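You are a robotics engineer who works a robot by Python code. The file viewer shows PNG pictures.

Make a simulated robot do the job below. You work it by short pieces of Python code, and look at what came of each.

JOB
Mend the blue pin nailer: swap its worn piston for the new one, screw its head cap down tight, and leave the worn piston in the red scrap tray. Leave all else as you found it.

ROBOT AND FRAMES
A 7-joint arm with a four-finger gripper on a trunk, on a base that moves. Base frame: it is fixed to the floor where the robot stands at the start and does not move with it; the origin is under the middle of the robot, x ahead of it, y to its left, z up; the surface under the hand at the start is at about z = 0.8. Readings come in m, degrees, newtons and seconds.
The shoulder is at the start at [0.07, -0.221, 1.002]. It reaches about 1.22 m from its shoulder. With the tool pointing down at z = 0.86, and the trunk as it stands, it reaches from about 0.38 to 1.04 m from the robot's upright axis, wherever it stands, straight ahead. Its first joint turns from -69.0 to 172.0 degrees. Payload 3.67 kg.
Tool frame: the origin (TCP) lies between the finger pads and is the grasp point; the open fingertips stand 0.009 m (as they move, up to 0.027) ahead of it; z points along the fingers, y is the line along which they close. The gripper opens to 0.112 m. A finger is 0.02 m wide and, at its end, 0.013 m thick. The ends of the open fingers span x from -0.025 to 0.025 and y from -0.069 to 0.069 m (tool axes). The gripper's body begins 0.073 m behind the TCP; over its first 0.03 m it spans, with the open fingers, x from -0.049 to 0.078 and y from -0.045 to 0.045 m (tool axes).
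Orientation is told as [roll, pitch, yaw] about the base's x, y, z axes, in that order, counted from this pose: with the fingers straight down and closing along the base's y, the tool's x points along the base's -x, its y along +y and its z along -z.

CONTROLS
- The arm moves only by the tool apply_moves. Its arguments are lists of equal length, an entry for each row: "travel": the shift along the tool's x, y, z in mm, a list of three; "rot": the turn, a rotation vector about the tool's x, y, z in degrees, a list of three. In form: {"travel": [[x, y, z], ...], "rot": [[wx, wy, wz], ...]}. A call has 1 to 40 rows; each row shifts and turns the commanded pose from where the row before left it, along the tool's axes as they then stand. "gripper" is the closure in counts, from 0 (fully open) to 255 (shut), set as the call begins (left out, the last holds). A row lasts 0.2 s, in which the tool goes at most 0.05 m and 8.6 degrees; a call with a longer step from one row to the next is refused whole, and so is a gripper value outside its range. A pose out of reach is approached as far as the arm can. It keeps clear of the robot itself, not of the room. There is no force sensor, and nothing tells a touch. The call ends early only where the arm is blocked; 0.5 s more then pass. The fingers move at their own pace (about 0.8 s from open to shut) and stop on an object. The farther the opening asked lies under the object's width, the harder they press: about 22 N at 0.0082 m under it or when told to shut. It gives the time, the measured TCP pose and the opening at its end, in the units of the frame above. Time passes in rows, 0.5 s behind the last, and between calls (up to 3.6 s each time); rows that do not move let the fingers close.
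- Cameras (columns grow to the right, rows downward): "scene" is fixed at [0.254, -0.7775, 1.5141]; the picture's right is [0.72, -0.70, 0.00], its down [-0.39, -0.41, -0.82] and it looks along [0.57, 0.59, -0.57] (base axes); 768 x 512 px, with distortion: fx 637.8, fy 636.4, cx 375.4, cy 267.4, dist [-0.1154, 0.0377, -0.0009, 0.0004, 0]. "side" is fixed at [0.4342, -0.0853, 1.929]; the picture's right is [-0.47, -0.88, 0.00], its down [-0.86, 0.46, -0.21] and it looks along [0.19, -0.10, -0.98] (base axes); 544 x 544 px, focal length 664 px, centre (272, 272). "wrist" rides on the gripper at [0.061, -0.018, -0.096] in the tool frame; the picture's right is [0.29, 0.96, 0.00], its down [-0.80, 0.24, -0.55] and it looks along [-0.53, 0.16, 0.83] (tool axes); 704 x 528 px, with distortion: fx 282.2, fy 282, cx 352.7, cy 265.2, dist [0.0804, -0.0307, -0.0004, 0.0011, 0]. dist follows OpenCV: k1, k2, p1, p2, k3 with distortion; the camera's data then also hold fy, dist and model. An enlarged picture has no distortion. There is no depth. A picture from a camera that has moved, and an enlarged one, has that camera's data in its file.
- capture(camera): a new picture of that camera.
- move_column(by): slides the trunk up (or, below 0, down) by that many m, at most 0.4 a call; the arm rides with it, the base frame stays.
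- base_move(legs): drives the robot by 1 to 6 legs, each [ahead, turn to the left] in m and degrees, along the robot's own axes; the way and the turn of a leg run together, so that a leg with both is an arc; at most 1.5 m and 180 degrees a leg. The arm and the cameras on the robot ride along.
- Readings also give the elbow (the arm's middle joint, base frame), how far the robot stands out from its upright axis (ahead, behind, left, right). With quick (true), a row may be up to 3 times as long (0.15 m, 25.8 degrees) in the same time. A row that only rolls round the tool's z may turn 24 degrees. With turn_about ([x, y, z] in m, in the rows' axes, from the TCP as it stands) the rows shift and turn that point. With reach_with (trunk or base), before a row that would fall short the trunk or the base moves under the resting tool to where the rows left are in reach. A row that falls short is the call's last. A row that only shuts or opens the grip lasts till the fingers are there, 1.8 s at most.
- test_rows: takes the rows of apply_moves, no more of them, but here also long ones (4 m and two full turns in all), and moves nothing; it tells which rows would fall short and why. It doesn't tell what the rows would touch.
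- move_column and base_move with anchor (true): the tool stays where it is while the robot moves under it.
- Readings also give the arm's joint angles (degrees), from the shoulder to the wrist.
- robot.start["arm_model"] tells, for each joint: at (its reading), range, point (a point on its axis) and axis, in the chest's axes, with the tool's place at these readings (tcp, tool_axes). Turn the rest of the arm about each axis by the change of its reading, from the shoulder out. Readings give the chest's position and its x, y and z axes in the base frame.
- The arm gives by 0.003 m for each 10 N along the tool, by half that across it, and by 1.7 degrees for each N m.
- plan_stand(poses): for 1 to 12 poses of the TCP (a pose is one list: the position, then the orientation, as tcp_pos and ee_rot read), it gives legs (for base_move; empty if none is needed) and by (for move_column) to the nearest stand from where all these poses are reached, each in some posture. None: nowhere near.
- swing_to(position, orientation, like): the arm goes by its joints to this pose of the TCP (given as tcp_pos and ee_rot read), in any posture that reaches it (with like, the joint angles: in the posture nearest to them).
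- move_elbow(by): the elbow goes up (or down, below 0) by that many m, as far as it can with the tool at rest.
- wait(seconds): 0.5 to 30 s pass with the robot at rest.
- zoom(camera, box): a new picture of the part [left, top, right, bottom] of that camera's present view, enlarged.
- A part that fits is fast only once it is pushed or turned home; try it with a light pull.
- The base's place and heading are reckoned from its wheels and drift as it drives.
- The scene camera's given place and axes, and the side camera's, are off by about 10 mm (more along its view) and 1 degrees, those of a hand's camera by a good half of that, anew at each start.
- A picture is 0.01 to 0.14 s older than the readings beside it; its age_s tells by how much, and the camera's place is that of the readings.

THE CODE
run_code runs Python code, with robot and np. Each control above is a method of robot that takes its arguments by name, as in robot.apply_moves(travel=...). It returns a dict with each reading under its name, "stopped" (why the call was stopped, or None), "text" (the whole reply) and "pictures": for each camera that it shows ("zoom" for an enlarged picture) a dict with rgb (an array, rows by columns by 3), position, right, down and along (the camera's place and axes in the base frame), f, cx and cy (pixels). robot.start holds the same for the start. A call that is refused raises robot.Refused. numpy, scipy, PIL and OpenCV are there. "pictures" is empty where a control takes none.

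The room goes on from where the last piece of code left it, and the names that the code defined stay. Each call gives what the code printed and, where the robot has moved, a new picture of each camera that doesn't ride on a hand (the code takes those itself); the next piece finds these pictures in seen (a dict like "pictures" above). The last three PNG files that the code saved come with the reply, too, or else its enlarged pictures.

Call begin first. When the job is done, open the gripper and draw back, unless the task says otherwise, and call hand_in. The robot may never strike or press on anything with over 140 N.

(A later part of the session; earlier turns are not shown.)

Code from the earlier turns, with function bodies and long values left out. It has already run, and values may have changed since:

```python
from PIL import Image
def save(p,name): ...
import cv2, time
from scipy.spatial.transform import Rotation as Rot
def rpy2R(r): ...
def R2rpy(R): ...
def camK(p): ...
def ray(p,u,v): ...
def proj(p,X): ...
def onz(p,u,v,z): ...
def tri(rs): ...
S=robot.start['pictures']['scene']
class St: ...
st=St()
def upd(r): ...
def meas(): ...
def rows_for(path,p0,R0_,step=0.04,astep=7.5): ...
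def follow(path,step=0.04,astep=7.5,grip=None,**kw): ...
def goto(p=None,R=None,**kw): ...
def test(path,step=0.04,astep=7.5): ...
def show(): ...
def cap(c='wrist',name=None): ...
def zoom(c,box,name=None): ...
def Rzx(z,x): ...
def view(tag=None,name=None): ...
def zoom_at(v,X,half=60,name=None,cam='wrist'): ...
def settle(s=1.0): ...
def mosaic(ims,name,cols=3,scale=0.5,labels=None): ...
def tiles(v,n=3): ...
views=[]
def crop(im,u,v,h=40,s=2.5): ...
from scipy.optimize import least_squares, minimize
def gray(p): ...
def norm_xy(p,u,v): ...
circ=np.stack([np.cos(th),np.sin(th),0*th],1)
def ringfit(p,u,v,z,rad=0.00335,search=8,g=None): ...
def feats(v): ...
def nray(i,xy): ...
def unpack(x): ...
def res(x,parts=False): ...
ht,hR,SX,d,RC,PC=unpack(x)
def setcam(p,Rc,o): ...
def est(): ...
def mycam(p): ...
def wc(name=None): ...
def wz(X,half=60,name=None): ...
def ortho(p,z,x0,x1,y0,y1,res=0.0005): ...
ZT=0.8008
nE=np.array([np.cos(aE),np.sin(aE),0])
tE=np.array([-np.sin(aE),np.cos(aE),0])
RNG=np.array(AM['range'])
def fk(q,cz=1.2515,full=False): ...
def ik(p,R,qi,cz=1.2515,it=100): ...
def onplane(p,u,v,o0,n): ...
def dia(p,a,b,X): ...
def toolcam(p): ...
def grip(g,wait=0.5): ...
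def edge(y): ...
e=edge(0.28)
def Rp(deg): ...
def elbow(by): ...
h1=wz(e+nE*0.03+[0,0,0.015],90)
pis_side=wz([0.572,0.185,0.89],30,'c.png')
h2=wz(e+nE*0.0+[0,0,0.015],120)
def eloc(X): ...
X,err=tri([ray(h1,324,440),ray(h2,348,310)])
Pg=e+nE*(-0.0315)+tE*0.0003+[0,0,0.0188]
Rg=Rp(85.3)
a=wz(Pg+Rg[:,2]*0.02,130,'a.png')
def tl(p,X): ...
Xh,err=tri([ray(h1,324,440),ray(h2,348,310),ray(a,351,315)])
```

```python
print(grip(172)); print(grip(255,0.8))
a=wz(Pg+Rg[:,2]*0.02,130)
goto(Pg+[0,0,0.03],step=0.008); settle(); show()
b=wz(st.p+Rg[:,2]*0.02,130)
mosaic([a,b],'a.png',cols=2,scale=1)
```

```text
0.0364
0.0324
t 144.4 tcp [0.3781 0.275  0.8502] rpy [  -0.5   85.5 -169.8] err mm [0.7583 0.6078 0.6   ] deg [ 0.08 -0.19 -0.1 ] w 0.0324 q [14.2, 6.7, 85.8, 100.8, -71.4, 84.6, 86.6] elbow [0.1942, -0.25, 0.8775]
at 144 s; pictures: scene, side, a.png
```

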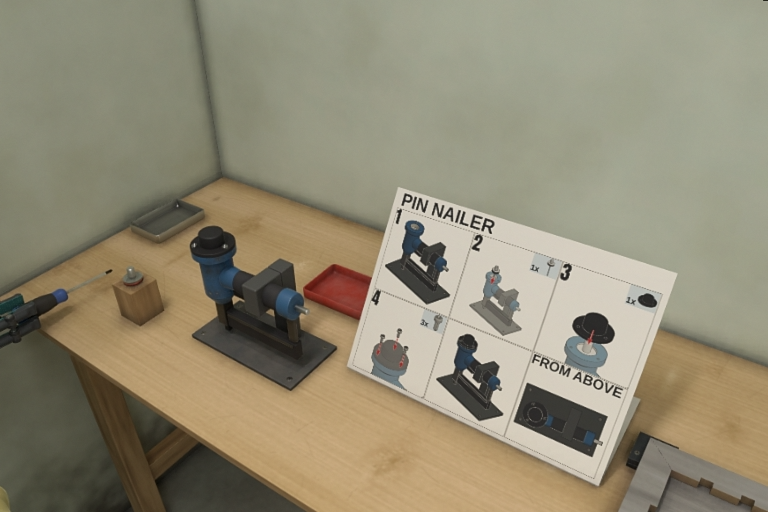

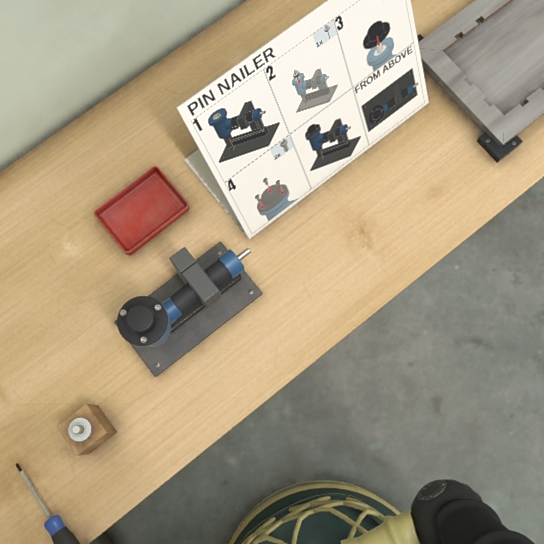

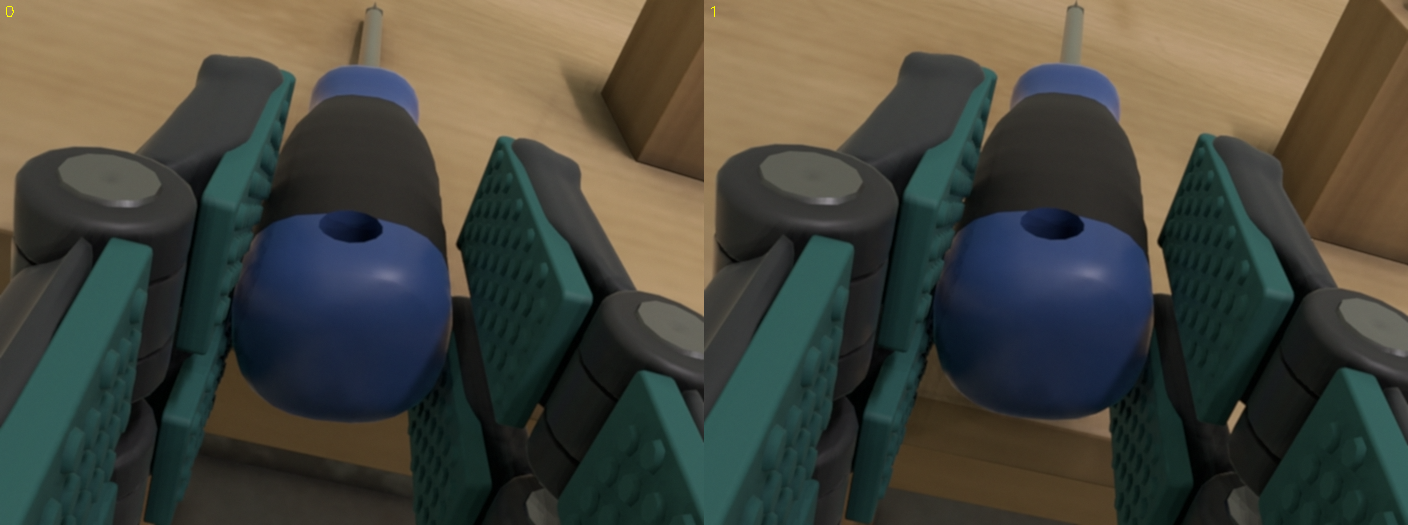

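```python
goto(e-nE*0.03+[0,0,0.16],Rp(70)); show()
goto(e+[0,0,0.24],Rp(45)); show()
print(test([(e+nE*0.05+[0,0,0.36],Rp(0))]))
goto(e+nE*0.02+[0,0,0.30],Rp(20)); show()
```

```text
t 145.5 tcp [0.3787 0.275  0.9607] rpy [   0.8   70.  -168.2] err mm [-0.1714  0.6214 -0.1   ] deg [-0.27 -0.05  0.25] w 0.0324 q [13.0, 3.8, 92.8, 117.4, -54.2, 90.9, 64.8] elbow [0.187, -0.2191, 0.876]
t 147.5 tcp [0.4092 0.2809 1.0409] rpy [   0.    45.1 -169.2] err mm [0.86 0.9  0.1 ] deg [ 0.02 -0.1   0.  ] w 0.0324 q [20.4, -6.0, 103.7, 123.2, -24.9, 112.9, 53.9] elbow [0.2554, -0.1318, 0.906]
would fall short: row 1 (row 1: the arm would meet the robot's body; short by 0.13 m and 46.0 degrees; another posture of the arm reaches the last pose; with reach_with the robot looks for a place from which the rows are in reach)
t 147.9 tcp [0.4091 0.281  1.0404] rpy [   0.1   45.2 -169.2] err mm [-18.8857  -2.7476 -60.4   ] deg [  4.64 -24.77  -0.05] w 0.0324 q [20.4, -5.9, 103.6, 123.2, -25.0, 112.8, 54.0] elbow [0.257, -0.1346, 0.9071]
at 148 s; pictures: scene, side
```

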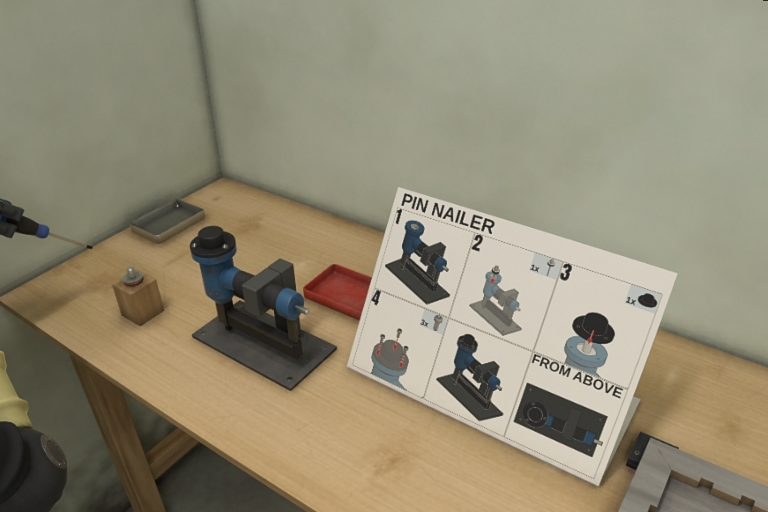

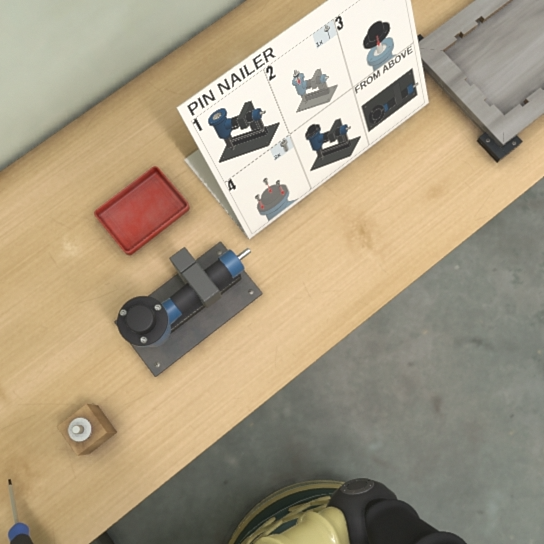

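```python
print(st.r['text'])
st.p,st.R=e+[0,0,0.24],Rp(45)
def follow(path,step=0.04,astep=7.5,grip=None,tol=0.012,**kw):
    T,W=rows_for(path,st.p,st.R,step,astep)
    for i in range(0,len(T),40):
        a=dict(travel=T[i:i+40],rot=W[i:i+40],**kw)
        if grip is not None: a['gripper']=grip; st.grip=grip
        r=upd(robot.apply_moves(**a))
        if r['stopped'] or 'short' in r['text']:
            print(r['text']); st.p,st.R=meas(); raise RuntimeError('stopped')
    st.p,st.R=np.array(path[-1][0],float),path[-1][1]
    pm,Rm=meas()
    if np.linalg.norm(pm-st.p)>tol or np.degrees(Rot.from_matrix(Rm@st.R.T).magnitude())>4:
        show(); print(r['text']); raise RuntimeError('off target')
    return r
def manifold(p,R,qi,cz=1.3815):
    global RNG
    old=RNG.copy(); RNG=np.array([[-400,400]]*7,float); out=[]
    q=ik(p,R,qi,cz)
    for k in range(60):
        P,Rr,pts,axs=fk(q,cz,True); Jm=np.vstack([np.cross(axs,P-pts).T,0.3*axs.T]); n=np.linalg.svd(Jm)[2][-1]
        if k==0: n=n*np.sign(n[0])
        else: n=n*np.sign(n@nl)
        nl=n; out.append((q.copy(),pts[3])); q=ik(p,R,q+n*4,cz)
        if q is None or q[0]>110: break
    RNG=old; return out
for dn,dz,pt in [(0,0.24,45),(0,0.18,45),(0.05,0.19,40),(0.08,0.22,30),(0.0,0.14,60),(0.08,0.16,55)]:
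    m=manifold(e+nE*dn+[0,0,dz],Rp(pt),st.r['joint angles'])
    print(dn,dz,pt,'max q6',max(q[5] for q,_ in m).round(1),[(int(q[0]),int(q[5]),el.round(2).tolist()) for q,el in m[::9]])
```

```text
t: 147.9
tcp_pos: [0.4091, 0.281, 1.0404]
ee_rot: [0.1, 45.2, -169.2]
gripper_width: 0.0324
joint angles: [20.4, -5.9, 103.6, 123.2, -25.0, 112.8, 54.0]
elbow: [0.257, -0.1346, 0.9071]
out of reach, approached as far as the arm can: row 1 (row 1: the arm would meet the robot's body; short by 0.016 m and 6.0 degrees)
joints allow a turn about the tool's z of: [0.0, -230.0]
trunk travel left (down, up): [-0.832, 0.008]
robot x, y, heading: [0.0004, 0.0007, -0.1]
stands out: [0.451, 0.28, 0.318, 0.3]
chest position: [0.0006, -0.0014, 1.383]
chest axes: [[1.0, 0.0, 0.0], [0.0, 1.0, -0.0002], [0.0, 0.0002, 1.0]]
0 0.24 45 max q6 118.9 [(20, 113, [0.26, -0.13, 0.9]), (38, 118, [0.4, -0.16, 0.98]), (56, 117, [0.5, -0.15, 1.1]), (75, 109, [0.56, -0.12, 1.25]), (95, 95, [0.56, -0.05, 1.42])]
0 0.18 45 max q6 113.4 [(18, 106, [0.24, -0.16, 0.89]), (37, 112, [0.38, -0.18, 0.97]), (55, 112, [0.49, -0.16, 1.08]), (74, 105, [0.56, -0.11, 1.23]), (93, 92, [0.55, -0.03, 1.39])]
0.05 0.19 40 max q6 110.9 [(20, 107, [0.26, -0.14, 0.9]), (38, 110, [0.4, -0.18, 0.98]), (57, 107, [0.5, -0.18, 1.1]), (76, 98, [0.57, -0.14, 1.25]), (96, 83, [0.57, -0.06, 1.42])]
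0.08 0.22 30 max q6 115.6 [(21, 114, [0.27, -0.09, 0.92]), (38, 114, [0.4, -0.15, 0.98]), (56, 108, [0.5, -0.18, 1.1]), (75, 95, [0.57, -0.17, 1.25]), (96, 78, [0.58, -0.11, 1.42])]
0.0 0.14 60 max q6 112.9 [(19, 96, [0.24, -0.21, 0.89]), (38, 107, [0.39, -0.2, 0.97]), (56, 112, [0.49, -0.15, 1.08]), (72, 111, [0.54, -0.07, 1.21]), (89, 103, [0.53, 0.03, 1.35]), (106, 88, [0.44, 0.13, 1.46])]
0.08 0.16 55 max q6 104.5 [(22, 95, [0.28, -0.18, 0.9]), (41, 102, [0.42, -0.2, 0.99]), (60, 104, [0.52, -0.17, 1.12]), (78, 99, [0.56, -0.11, 1.26]), (96, 89, [0.55, -0.01, 1.41])]
at 148 s; pictures: none, as the robot has not moved
```

```python
goto(e+nE*0.08+[0,0,0.165],Rp(55)); show()
elbow(0.2); elbow(0.2); elbow(0.1)
print(test([(e+nE*0.08+[0,0,0.28],Rp(25)),(e+nE*0.10+[0,0,0.36],Rp(0))]))
```

```text
t 149.1 tcp [0.4883 0.2946 0.9647] rpy [   0.3   55.1 -168.6] err mm [ 1.377  -0.3905 -1.1   ] deg [-0.15 -0.13  0.35] w 0.0324 q [22.8, -0.2, 102.7, 113.4, -28.4, 95.2, 60.9] elbow [0.2805, -0.1867, 0.9096]
t 151.5 tcp [0.4877 0.2931 0.9653] rpy [   0.3   55.1 -168.7] err mm [ 0.777  -1.8905 -0.5   ] deg [-0.15 -0.13  0.25] w 0.0324 q [58.1, -0.7, 75.7, 113.3, 1.4, 104.4, 98.5] elbow [0.5053, -0.1816, 1.1015]
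t 153.4 tcp [0.4882 0.2927 0.9652] rpy [   0.3   55.1 -168.7] err mm [ 1.277  -2.2905 -0.6   ] deg [-0.15 -0.13  0.25] w 0.0324 q [81.3, -10.5, 59.0, 113.2, 22.9, 98.6, 125.4] elbow [0.5698, -0.0986, 1.29]
t 154.8 tcp [0.4892 0.2933 0.9646] rpy [   0.3   55.1 -168.7] err mm [ 2.277  -1.6905 -1.2   ] deg [-0.15 -0.13  0.25] w 0.0324 q [92.7, -19.0, 50.5, 112.6, 32.6, 91.0, 139.5] elbow [0.5527, -0.0242, 1.3933]
every row is in reach
at 155 s; pictures: scene, side
```

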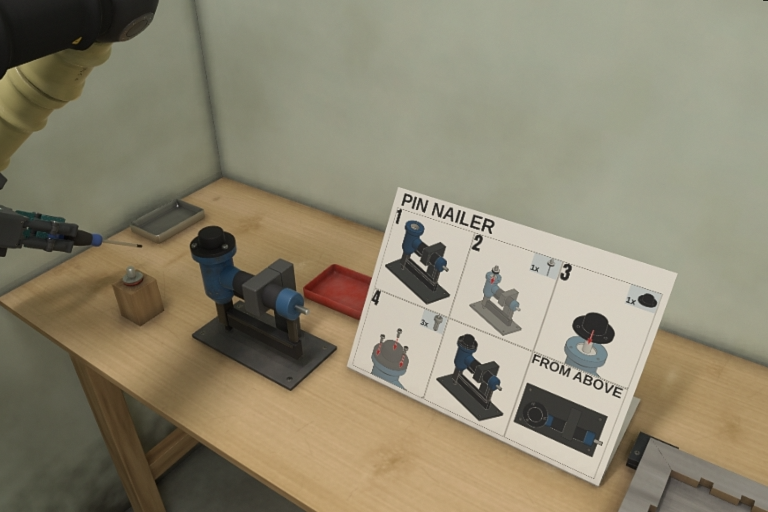

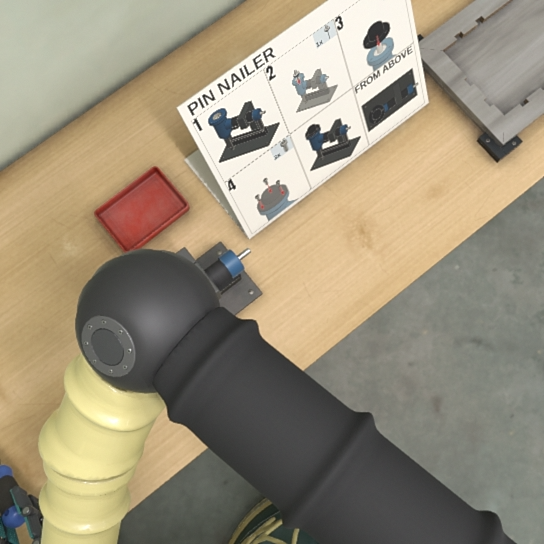

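```python
follow([(e+nE*0.08+[0,0,0.28],Rp(25)),(e+nE*0.10+[0,0,0.40],Rp(0))]); show()
goto([0.60,0.12,1.26],[0,0,-90]); show()
L=0.1968
goto(SX['A']+[0,0,L+0.03],[0,0,-80]); settle(); show()
a=wz(SX['A']+[0,0,0.015],59,'a.png')
s=zoom('scene',[150,175,278,260],'b.png')
```

```text
t 156.9 tcp [0.5088 0.3003 1.2003] rpy [   0.    0. -169.] err mm [ 2.2313  1.5619 -0.5   ] deg [0.  0.  0.2] w 0.0324 q [99.3, -1.4, 86.0, 102.6, 98.3, 83.9, 92.3] elbow [0.5837, -0.1732, 1.4651]
t 159.6 tcp [0.6    0.1197 1.2604] rpy [ -0.1  -0.4 -90. ] err mm [ 0.  -0.3  0.4] deg [-0.4  0.1 -0. ] w 0.0324 q [98.9, 19.2, 91.6, 109.3, 99.5, 91.8, 0.5] elbow [0.569, -0.3564, 1.4657]
t 161.8 tcp [0.6259 0.0326 1.2217] rpy [  0.    0.2 -80.1] err mm [ 0.2839  1.2079 -1.0518] deg [ 0.2   0.03 -0.1 ] w 0.0324 q [95.7, 29.0, 90.4, 112.9, 95.8, 90.9, -15.9] elbow [0.5393, -0.4406, 1.431]
at 162 s; pictures: scene, side, a.png, b.png
```

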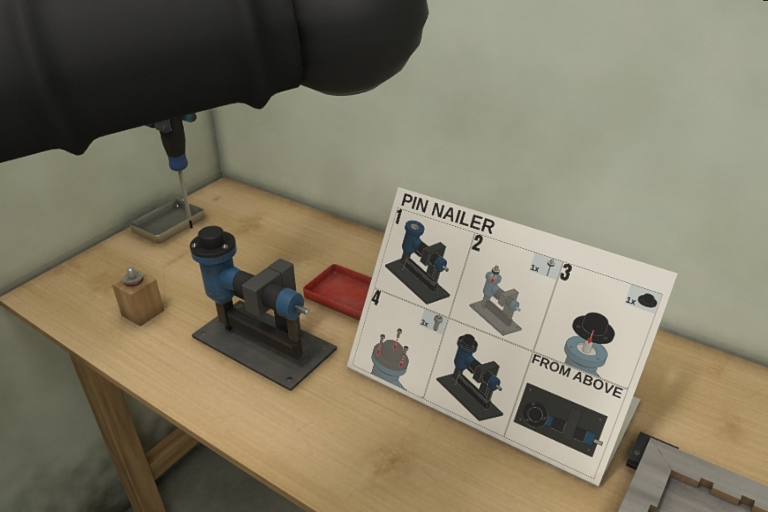

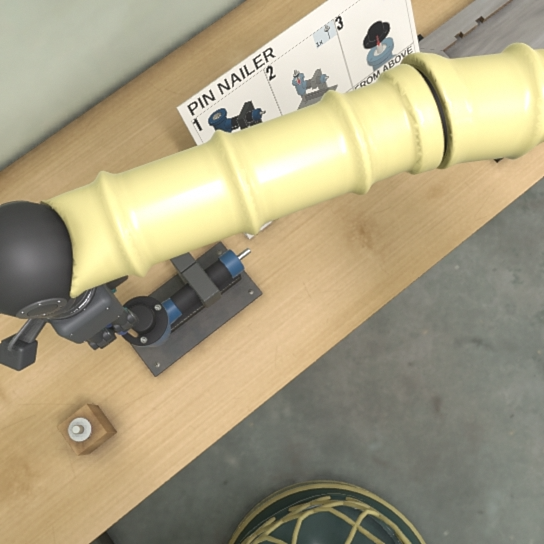

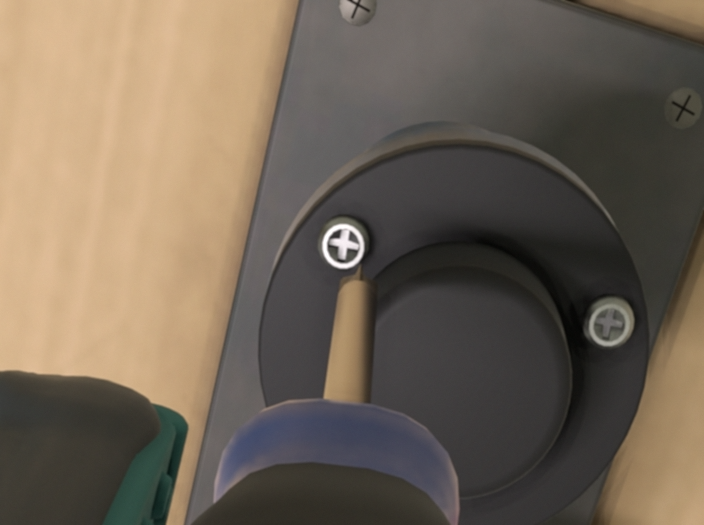

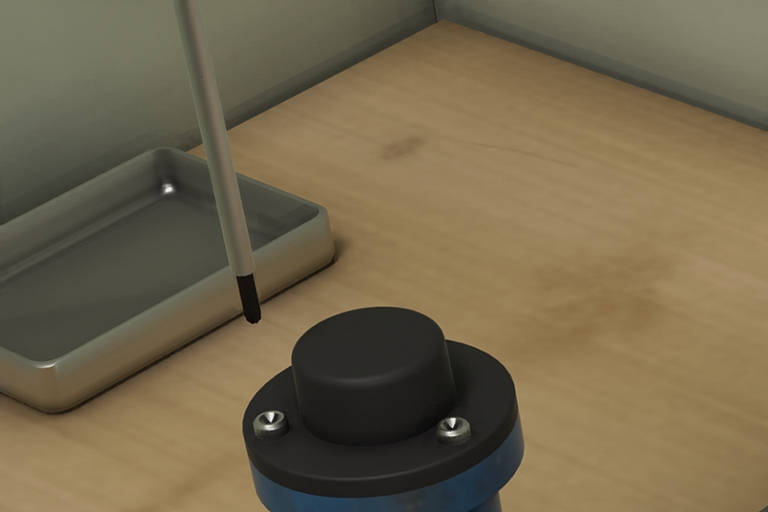

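```python
def roll_to(yaw,about=None,dz=0.0,dxy=(0,0),astep=20):
    # pure roll about the tool's z (about a tool point if given), yaw continuous
    dy=yaw-st.yaw; n=max(1,int(np.ceil(abs(dy)/astep)))
    T=[];W=[];p,R=st.p.copy(),st.R.copy(); ab=np.zeros(3) if about is None else np.array(about)
    X=p+R@ab
    for i in range(n):
        Rn=Rot.from_euler('z',dy/n,degrees=True).as_matrix()@R
        X=X+np.array([dxy[0],dxy[1],dz])/n; pn=X-Rn@ab
        T.append((R.T@(pn-p)*1000).tolist()); W.append(np.degrees(Rot.from_matrix(R.T@Rn).as_rotvec()).tolist()); p,R=pn,Rn
    for i in range(0,n,40):
        r=upd(robot.apply_moves(travel=T[i:i+40],rot=W[i:i+40]))
        if r['stopped'] or 'short' in r['text']:
            print(r['text']); st.p,st.R=meas(); raise RuntimeError('stopped')
    st.p,st.R,st.yaw=p,R,yaw
st.yaw=-80
cal=[]
for yaw in [-80,10,55,-35,-125,-170,-215,-260]:
    roll_to(yaw); settle(0.7); show()
    cal.append(dict(yaw=yaw,w=wz(SX['A']+[0,0,0.015],59),s=zoom('scene',[150,175,278,260]),pc=st.p.copy(),Rc=st.R.copy(),m=meas()))
roll_to(-80)
mosaic([c['w']['rgb'][100:440,180:520] for c in cal],'a.png',cols=4,scale=1)
mosaic([c['s']['rgb'][180:460,180:320] for c in cal],'b.png',cols=8,scale=1.2)
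```

```text
t 162.9 tcp [0.6262 0.0322 1.2212] rpy [  0.    0.2 -80.1] err mm [ 0.5839  0.8079 -1.5518] deg [ 0.2   0.03 -0.1 ] w 0.0324 q [95.6, 29.0, 90.4, 112.9, 95.8, 90.8, -15.9] elbow [0.5393, -0.4406, 1.431]
t 165.1 tcp [0.6258 0.0323 1.2222] rpy [-0.1  0.1 10. ] err mm [ 0.1839  0.9079 -0.5518] deg [-0.12  0.08  0.  ] w 0.0324 q [93.2, 28.8, 92.6, 112.9, 94.3, 92.9, -105.7] elbow [0.5398, -0.4401, 1.4205]
t 166.8 tcp [0.6262 0.0317 1.2229] rpy [ 0.   0.2 54.8] err mm [0.5839 0.3079 0.1482] deg [-0.16  0.12 -0.2 ] w 0.0324 q [92.6, 28.9, 93.5, 112.9, 94.1, 93.6, -150.6] elbow [0.5404, -0.442, 1.4114]
t 168.8 tcp [0.6271 0.0318 1.2219] rpy [ -0.1   0.1 -34.6] err mm [ 1.4839  0.4079 -0.8518] deg [-0.03  0.14  0.4 ] w 0.0324 q [93.8, 29.0, 91.6, 113.0, 94.5, 91.8, -61.3] elbow [0.5426, -0.4457, 1.4259]
t 171.0 tcp [0.6275 0.0317 1.2218] rpy [   0.    -0.2 -124.7] err mm [ 1.8839  0.3079 -0.9518] deg [-0.16  0.11  0.3 ] w 0.0324 q [96.9, 28.9, 88.7, 112.9, 96.4, 89.7, 28.6] elbow [0.5384, -0.4387, 1.4447]
t 172.7 tcp [0.627  0.0319 1.2221] rpy [   0.    -0.1 -169.8] err mm [ 1.3839  0.5079 -0.6518] deg [-0.02  0.1   0.2 ] w 0.0324 q [97.6, 28.8, 87.4, 112.9, 96.7, 88.5, 73.5] elbow [0.5378, -0.4396, 1.4536]
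t 174.4 tcp [0.6264 0.0319 1.2211] rpy [  0.2   0.1 145.3] err mm [ 0.7839  0.5079 -1.6518] deg [-0.22  0.03  0.3 ] w 0.0324 q [99.6, 28.7, 85.4, 113.0, 97.8, 87.0, 118.4] elbow [0.5316, -0.4378, 1.4646]
t 176.2 tcp [0.6273 0.0326 1.2221] rpy [  0.1   0.  100.2] err mm [ 1.6839  1.2079 -0.6518] deg [-0.02  0.1   0.2 ] w 0.0324 q [101.2, 28.6, 83.7, 112.8, 98.9, 85.4, 163.1] elbow [0.5359, -0.4394, 1.4791]
at 178 s; pictures: scene, side, a.png, b.png
```

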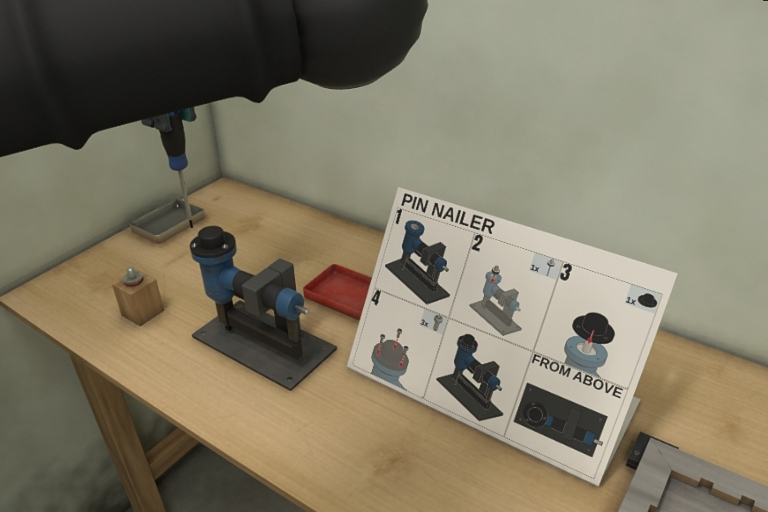

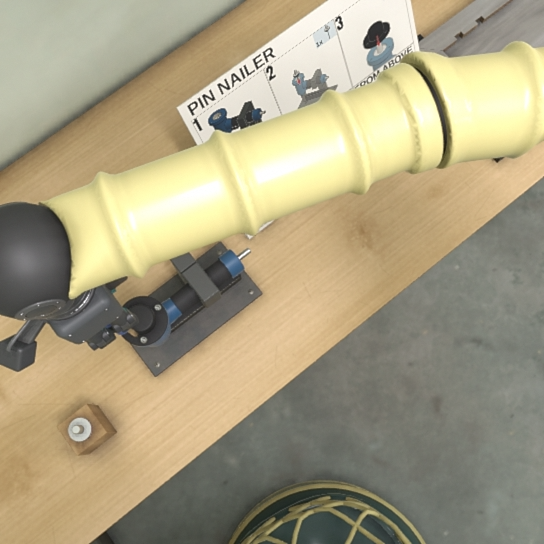

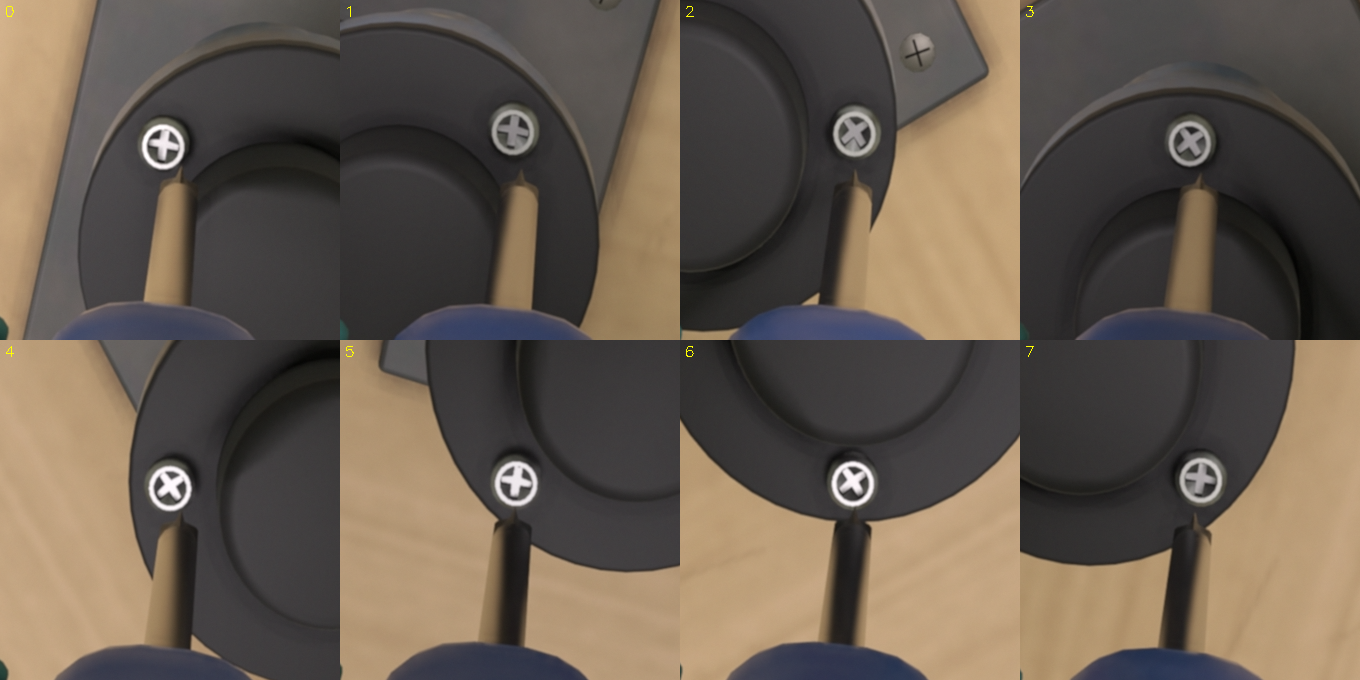

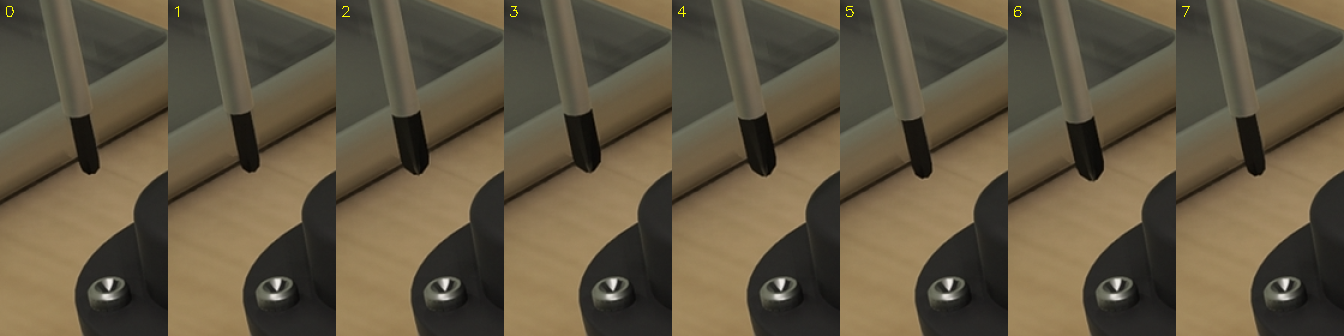

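```python
s0=cal[0]['s']
big=cv2.resize(s0['rgb'][390:470,235:495],None,fx=4,fy=4,interpolation=cv2.INTER_CUBIC); Image.fromarray(big).save('a.png')
for k,uv in [('A',(270,418)),('B',(453,425))]:
    q,s_,E=ringfit(s0,*uv,0.996,search=4); print(k,q,s_,proj(s0,SX[k]))
# screw in tool frame
for c in cal:
    p=c['w']; uv=proj(p,SX['A'])[0]; q,s_,E=ringfit(p,*uv,0.996,search=16)
    X=onz(p,q[0],q[1],0.996); c['A']=X; c['q']=q
    print(c['yaw'],q,round(s_,2),(X-SX['A'])*1000,tl(p,X))
ims=[ortho(views[9]['zooms'][0],0.9935,*(SX[k][0]+np.array([-.005,.005])),*(SX[k][1]+np.array([-.005,.005])),res=0.00003) for k in 'ABC']
ims+=[ortho(views[2]['zooms'][0],0.9935,*(SX[k][0]+np.array([-.005,.005])),*(SX[k][1]+np.array([-.005,.005])),res=0.00003) for k in 'ABC']
mosaic(ims,'b.png',cols=3,scale=1)
mosaic([crop(c['w']['rgb'],358,278,h=25,s=6) for c in cal],'c.png',cols=4,scale=1)
```

```text
A [269.0594 417.9683   0.9274] 0.7068435207855701 [[221.324  362.4131]]
B [453.1779 423.9266   0.8702] 0.45860847132781024 [[403.9151 370.8482]]
-80 [342.6143 246.466    0.9661] 1.47 [-1.3027 -1.7092  0.0482] [ -2.2002  -1.936  225.9724]
10 [352.5849 231.7062   0.9688] 1.34 [-0.841  -0.978   0.0482] [  0.9698  -1.0506 226.4778]
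55 [354.3633 233.5901   0.9707] 1.36 [-0.8404 -0.7709  0.0482] [  1.0119   0.3944 226.828 ]
-35 [349.2867 243.1697   0.9625] 1.45 [ 0.1748 -1.0728  0.0482] [ -0.4601  -1.1742 226.3267]
-125 [349.5061 248.1381   0.9645] 1.45 [-0.9477 -1.111   0.0482] [ -1.723   -0.8285 226.2793]
-170 [355.7531 243.4742   0.9653] 1.41 [-0.1261 -1.1051  0.0482] [ -0.8461   1.1943 226.4267]
-215 [352.4159 243.652    0.9673] 1.48 [-0.8007 -0.155   0.0482] [ -0.9427   0.6231 225.9266]
-260 [360.6032 240.071    0.9703] 1.42 [-0.7469 -0.5641  0.0482] [  0.8711   1.5715 226.4274]
Traceback (most recent call last):
  File "code36", line 14, in <module>
    mosaic([crop(c['w']['rgb'],358,278,h=25,s=6) for c in cal],'c.png',cols=4,scale=1)
            ~~~~^^^^^^^^^^^^^^^^^^^^^^^^^^^^^^^^
  File "code10", line 5, in crop
    M=np.array([[s,0,(h-u)*s],[0,s,(h-v)*s]]); return cv2.warpAffine(im,M,(int(2*h*s),int(2*h*s)),flags=cv2.INTER_CUBIC)
                                                      ~~~~~~~~~~~~~~^^^^^^^^^^^^^^^^^^^^^^^^^^^^^^^^^^^^^^^^^^^^^^^^^^^^
cv2.error: OpenCV(4.12.0) /io/opencv/modules/imgproc/src/imgwarp.cpp:2729: error: (-215:Assertion failed) (M0.type() == CV_32F || M0.type() == CV_64F) && M0.rows == 2 && M0.cols == 3 in function 'warpAffine'
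at 178 s; pictures: a.png, b.png
```

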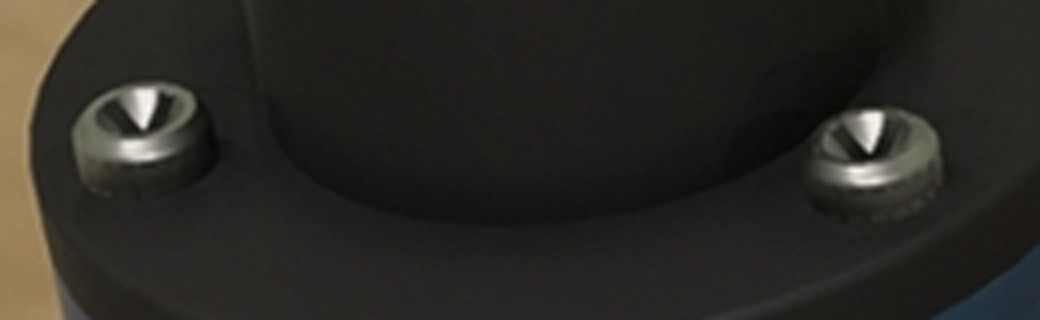

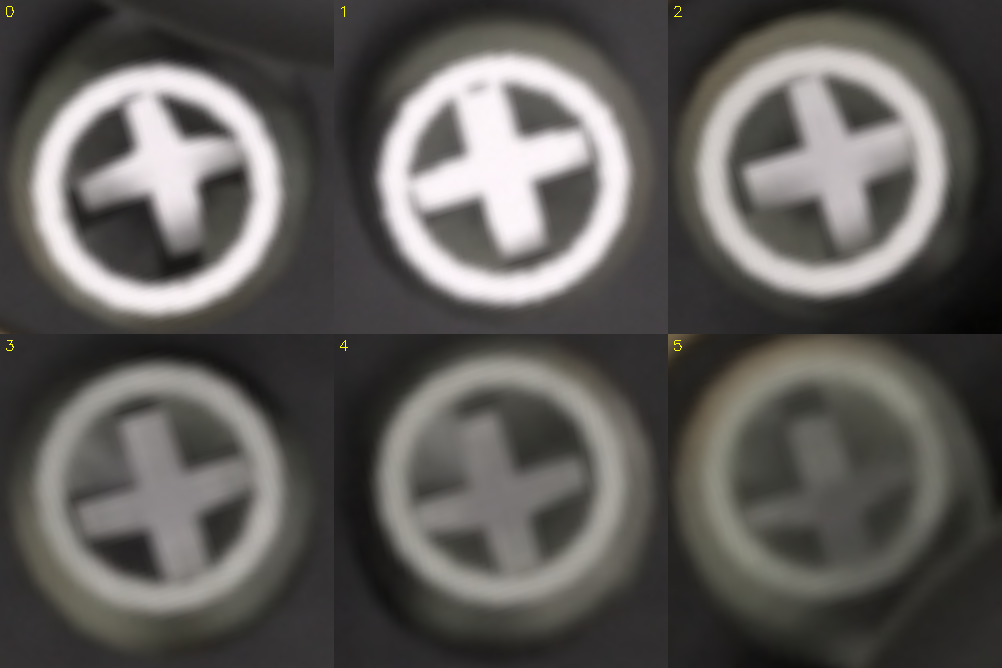

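```python
def crop(im,u,v,h=40,s=2.5):
    M=np.array([[s,0,(h-u)*s],[0,s,(h-v)*s]],float); return cv2.warpAffine(np.ascontiguousarray(im),M,(int(2*h*s),int(2*h*s)),flags=cv2.INTER_CUBIC)
# scene camera: full pose fit on known points
sA=(235+144/4,390+108/4); sB=(235+874/4,390+135/4)
zb=zoom('scene',[100,190,350,400])
pts_known=[]
def scene_fix(p): 
    K,d,Rc,o=camK(S); return setcam(p,dS@Rc,o+tS)
ps=onz(views[2]['zooms'][0],2*(930-704),2*36,0.8095); print('plate screw',ps)
pn,err=tri([ray(pis_side,386,147),ray(views[2]['pic'],2*(955-704),2*53)]); print('piston top',pn,err)
def rs(x):
    global dS,tS
    dS=Rot.from_rotvec(np.radians(x[:3])).as_matrix(); tS=x[3:]*1e-3
    r=[(proj(scene_fix(s0),SX['A'])[0]-sA)/0.5,(proj(scene_fix(s0),SX['B'])[0]-sB)/0.5,(proj(scene_fix(zb),ps)[0]-(336,345))/2,(proj(scene_fix(zb),pn)[0]-(157,189))/2,(proj(scene_fix(S),edge(0.436)-nE*0.002)[0]-(0,301))/2]
    return np.concatenate(r+[x[:3]/1,x[3:]/12])
so=least_squares(rs,np.zeros(6)); print(so.x,rs(so.x).round(1))
tips=[(92,174),(84,172),(82,174),(86,172),(93,176),(85,178),(85,180),(82,176)]
def rt(t):
    r=[]
    for c,(x_,y_) in zip(cal,tips):
        P=c['w']['P']+(SX['A']-c['A'])*[1,1,0]; X=P+c['w']['R']@t
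        r+=list(proj(scene_fix(c['s']),X)[0]-(180+x_/1.2,180+y_/1.2-1.5))
    return np.array(r)
so2=least_squares(rt,np.array([0,0,L])); print(so2.x*1000,so2.fun.round(1))
cs=[]
for c in cal:
    p=toolcam(c['w']); uv=proj(p,so2.x)[0]; im=crop(c['w']['rgb'],uv[0],uv[1],h=25,s=6)
    for zz,rr in [(0,0.001),(-0.0025,0.0031),(-0.016,0.0031)]:
        for q in proj(p,so2.x+[0,0,zz]+circ[::3]*rr): cv2.circle(im,tuple(np.round(150+(q-uv)*6).astype(int).tolist()),1,(255,0,0),-1)
    cs.append(im)
mosaic(cs,'c.png',cols=4,scale=1)
```

```text
plate screw [0.6167 0.0504 0.8095]
piston top [0.5703 0.1856 0.8995] [np.float64(0.002490920183613634), np.float64(0.0024909201836136726)]
[ 0.4478  0.4045  0.0416  0.5007 10.5168  8.3262] [ 0.  -0.4 -0.1  0.2 -0.  -0.3  1.9  2.  -1.9 -1.   0.4  0.4  0.   0.   0.9  0.7]
[ -0.7108   1.0254 198.7246] [ 1.4 -1.6  2.3 -0.3  2.  -1.2  2.7  0.9  2.8 -0.5  1.8 -0.4  2.8  0.6  1.9 -1. ]
at 178 s; pictures: c.png
```

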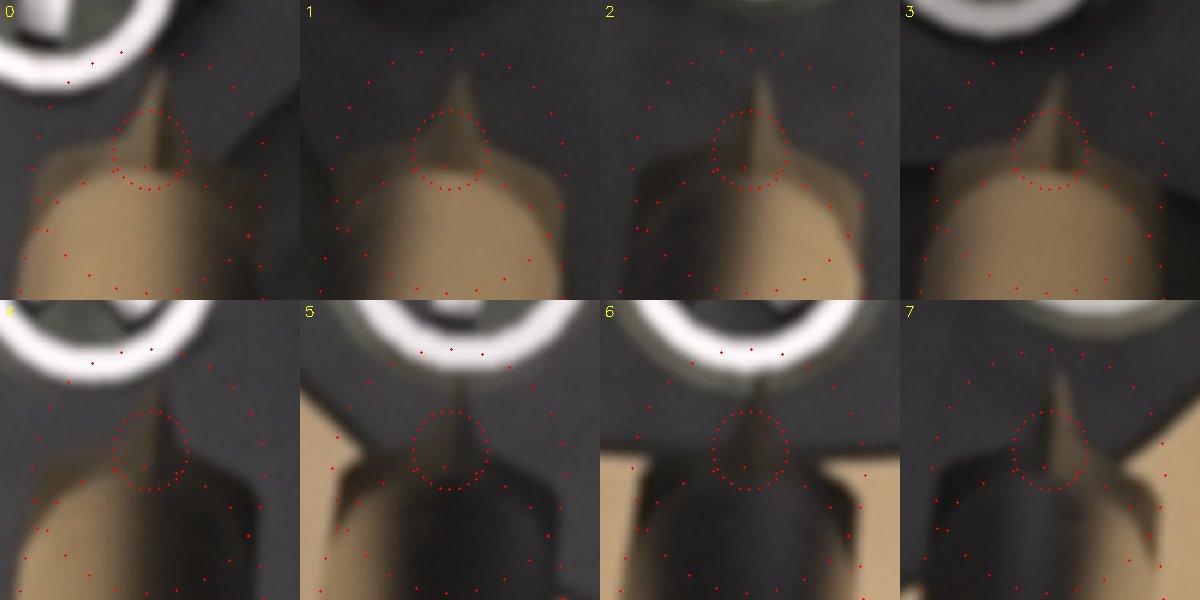

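```python
st.p=st.p+np.array([0.0012,0.0010,-0.0006])
TIP=so2.x.copy()
def tip_goto(X,yaw=None,step=0.01):
    if yaw is not None and abs(yaw-st.yaw)>1e-6: roll_to(yaw,about=TIP)
    goto(np.array(X)-st.R@TIP,step=step)
def sz(name=None): return scene_fix(zoom('scene',[150,195,278,280],name))
def both(k,dz=0.0):
    w=wz(SX[k]+[0,0,dz],59); s=sz()
    uv=proj(w,SX[k]+[0,0,dz])[0]; us=proj(s,SX[k]+[0,0,0.008+dz])[0]
    return np.vstack([crop(w['rgb'],uv[0],uv[1],h=50,s=3),crop(s['rgb'],us[0],us[1],h=60,s=2.5)]),w,s
tip_goto(SX['A']+[0,0,0.028],-259)
ims=[]
for dz in [0.012,0.003,-0.001,-0.004]:
    tip_goto(SX['A']+[0,0,dz],step=0.004); settle(0.7); show(); ims.append(both('A')[0])
mosaic(ims,'a.png',cols=4,scale=1)
```

```text
t 183.2 tcp [0.6269 0.0318 1.207 ] rpy [  0.    0.2 101.1] err mm [0.1417 0.91   0.3236] deg [-0.2  -0.04  0.1 ] w 0.0324 q [100.2, 28.6, 82.8, 113.2, 97.3, 84.6, 162.5] elbow [0.5367, -0.4409, 1.4716]
t 184.9 tcp [0.6261 0.0314 1.1976] rpy [  0.    0.2 101.1] err mm [-0.6583  0.51   -0.0764] deg [-0.2  -0.04  0.1 ] w 0.0324 q [99.1, 28.7, 82.9, 113.3, 96.2, 84.6, 162.7] elbow [0.5391, -0.4382, 1.4637]
t 186.0 tcp [0.6275 0.0313 1.1944] rpy [  0.    0.2 101.1] err mm [0.7417 0.41   0.7236] deg [-0.2  -0.04  0.1 ] w 0.0324 q [98.9, 28.7, 82.7, 113.3, 96.0, 84.4, 162.6] elbow [0.5388, -0.4377, 1.459]
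t 187.2 tcp [0.6273 0.0299 1.1912] rpy [  0.1   0.  101.2] err mm [ 0.5417 -0.99    0.5236] deg [-0.02  0.1   0.2 ] w 0.0324 q [98.8, 28.8, 82.6, 113.3, 95.9, 84.1, 162.5] elbow [0.5354, -0.4401, 1.4617]
at 187 s; pictures: scene, side, a.png
```

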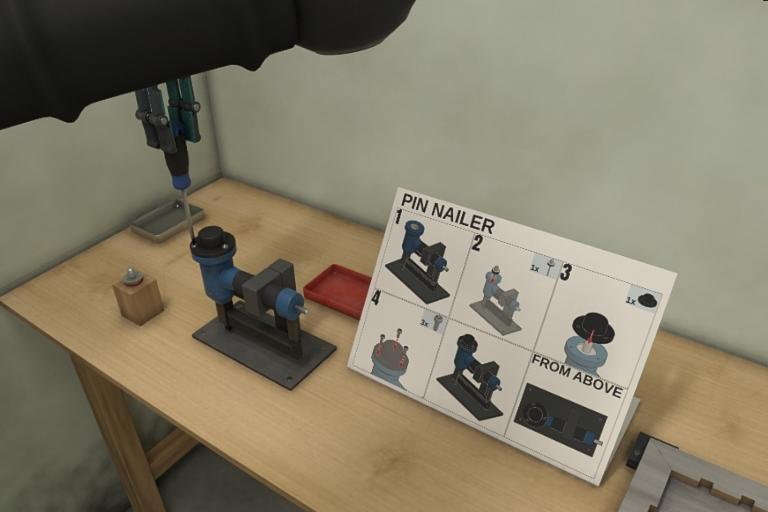

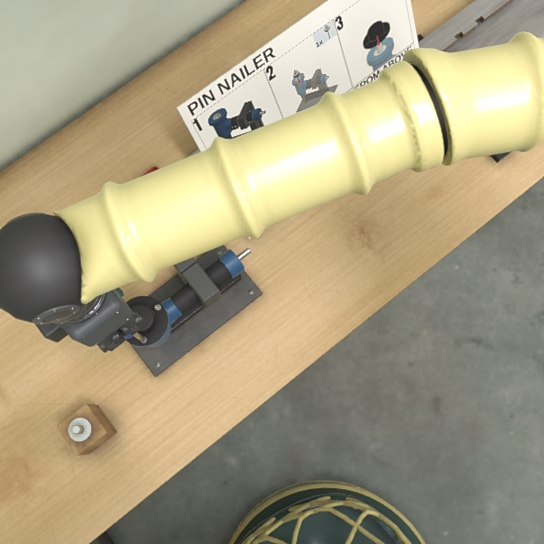

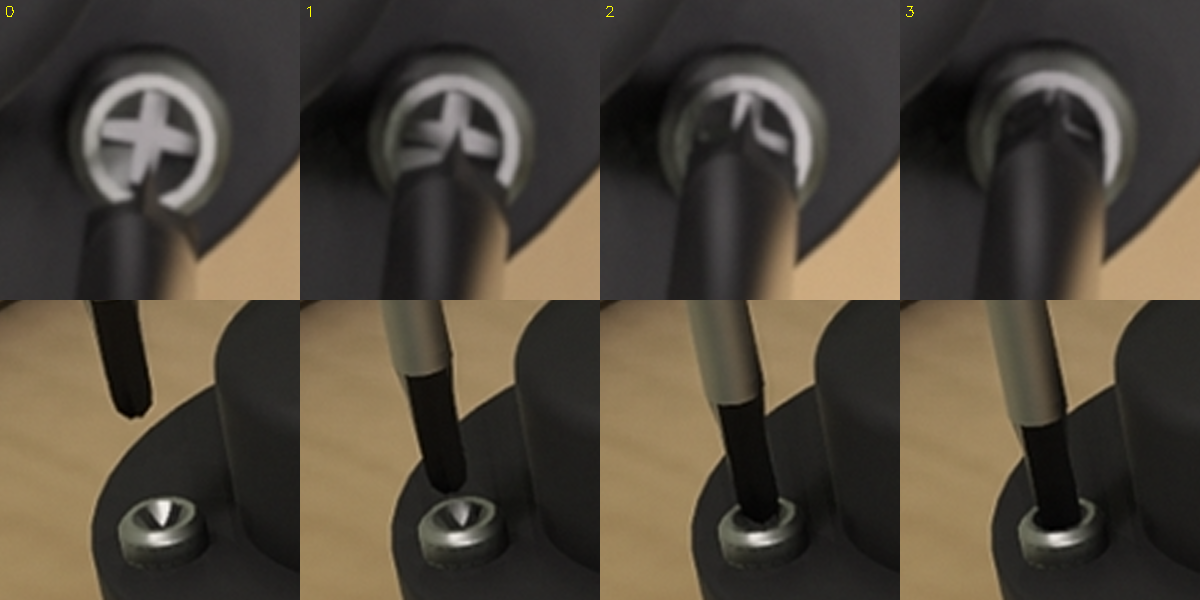

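```python
ims=[]
for dz in [-0.0055,-0.007]:
    tip_goto(SX['A']+[0,0,dz],step=0.004); settle(0.7); show(); ims.append(both('A')[0])
for yaw in [-239,-214]:
    roll_to(yaw,about=TIP,astep=10); settle(0.7); show(); ims.append(both('A')[0])
mosaic(ims,'a.png',cols=4,scale=1)
```

```text
t 188.3 tcp [0.6273 0.0297 1.1912] rpy [  0.1   0.  101.2] err mm [ 0.5417 -1.19    2.0236] deg [-0.02  0.1   0.2 ] w 0.0324 q [98.8, 28.8, 82.6, 113.3, 95.9, 84.1, 162.5] elbow [0.5374, -0.4401, 1.4602]
t 189.7 tcp [0.6269 0.0309 1.1924] rpy [  0.1   0.1 101.2] err mm [0.1417 0.01   4.7236] deg [-0.12  0.08  0.2 ] w 0.0324 q [98.8, 28.6, 82.5, 113.2, 95.8, 84.2, 162.6] elbow [0.5369, -0.438, 1.4585]
t 191.3 tcp [0.6272 0.0309 1.1924] rpy [  0.1   0.  121.1] err mm [ 0.3389 -0.4109  4.7236] deg [-0.05  0.09  0.1 ] w 0.0324 q [98.9, 28.7, 83.1, 113.2, 96.2, 84.6, 142.6] elbow [0.5389, -0.4405, 1.4549]
t 193.0 tcp [0.6272 0.0315 1.1925] rpy [  0.1   0.  146.1] err mm [ 0.4212 -0.3447  4.8236] deg [-0.08  0.06  0.1 ] w 0.0324 q [98.1, 28.7, 83.8, 113.1, 95.7, 85.2, 117.7] elbow [0.5368, -0.439, 1.4495]
at 193 s; pictures: scene, side, a.png
```

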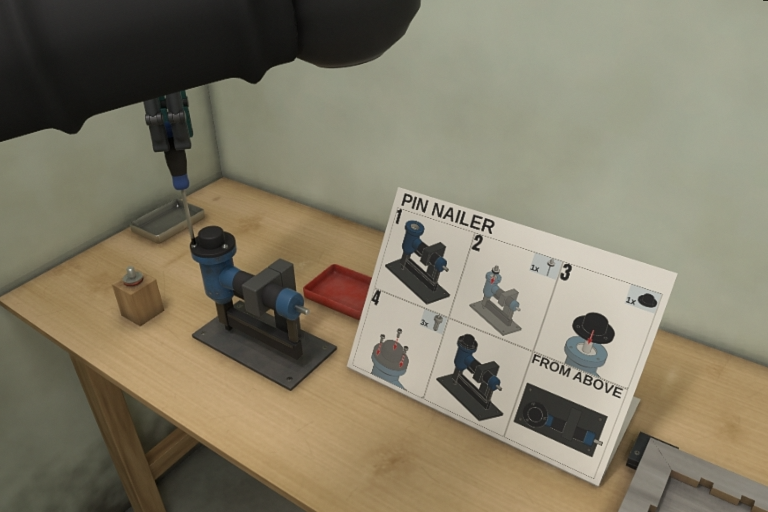

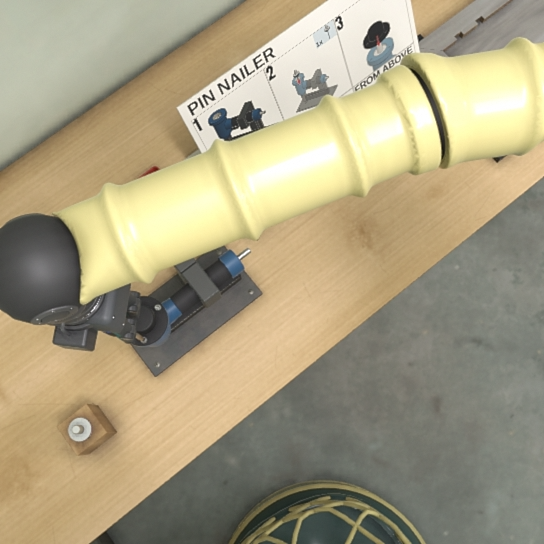

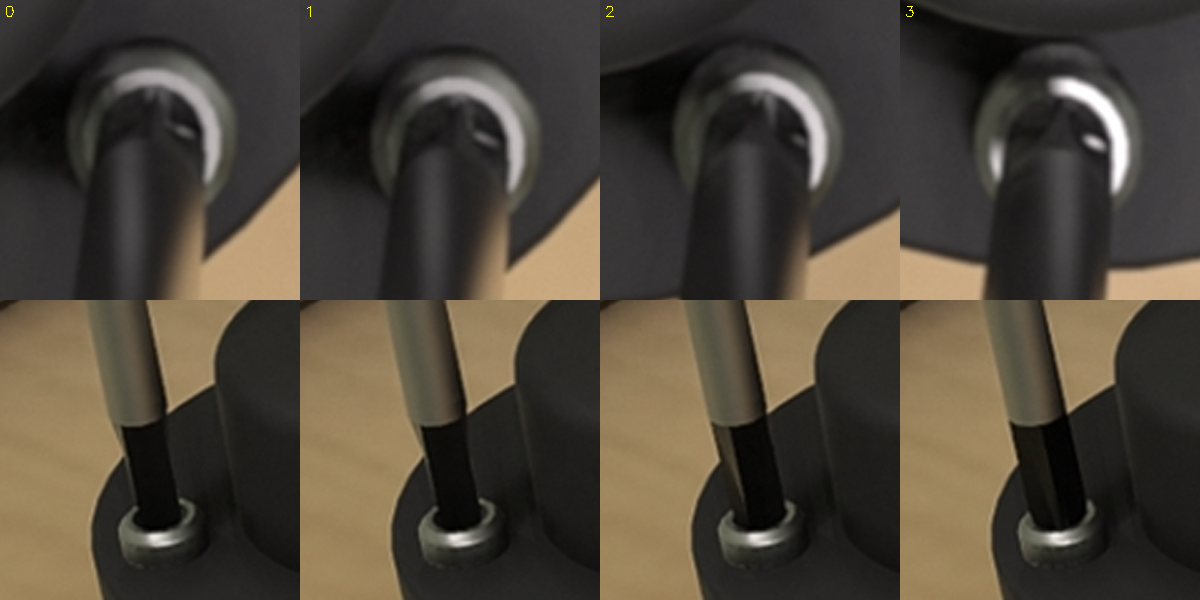

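```python
ims=[]
for yaw in [-124,-34,14]:
    roll_to(yaw,about=TIP,astep=15,dz=0.0002); settle(0.5); show(); ims.append(both('A')[0])
roll_to(11,about=TIP)
tip_goto(SX['A']+[0,0,0.004],step=0.004); tip_goto(SX['A']+[0,0,0.025]); settle(0.5); im,w,s=both('A'); ims.append(im)
mosaic(ims,'a.png',cols=4,scale=1)
```

```text
t 195.1 tcp [0.6255 0.0321 1.1909] rpy [   0.     0.1 -124.3] err mm [ 0.3365 -0.4548  3.0236] deg [ 0.08 -0.06 -0.3 ] w 0.0324 q [96.4, 28.9, 85.8, 113.5, 94.7, 86.7, 28.5] elbow [0.5401, -0.4413, 1.4398]
t 197.2 tcp [0.6254 0.0303 1.1919] rpy [ -0.1  -0.1 -34. ] err mm [ 0.9466 -0.6395  3.8236] deg [-0.14 -0.03 -0.  ] w 0.0324 q [95.1, 29.1, 87.7, 113.5, 94.1, 88.5, -61.8] elbow [0.5387, -0.4417, 1.4263]
t 198.9 tcp [0.6247 0.0294 1.1912] rpy [ 0.  -0.4 14. ] err mm [-0.4744 -0.8252  2.9236] deg [ 0.1  -0.39  0.  ] w 0.0324 q [93.9, 29.3, 88.4, 113.7, 92.9, 88.9, -109.7] elbow [0.5407, -0.4465, 1.4193]
at 202 s; pictures: scene, side, a.png
```

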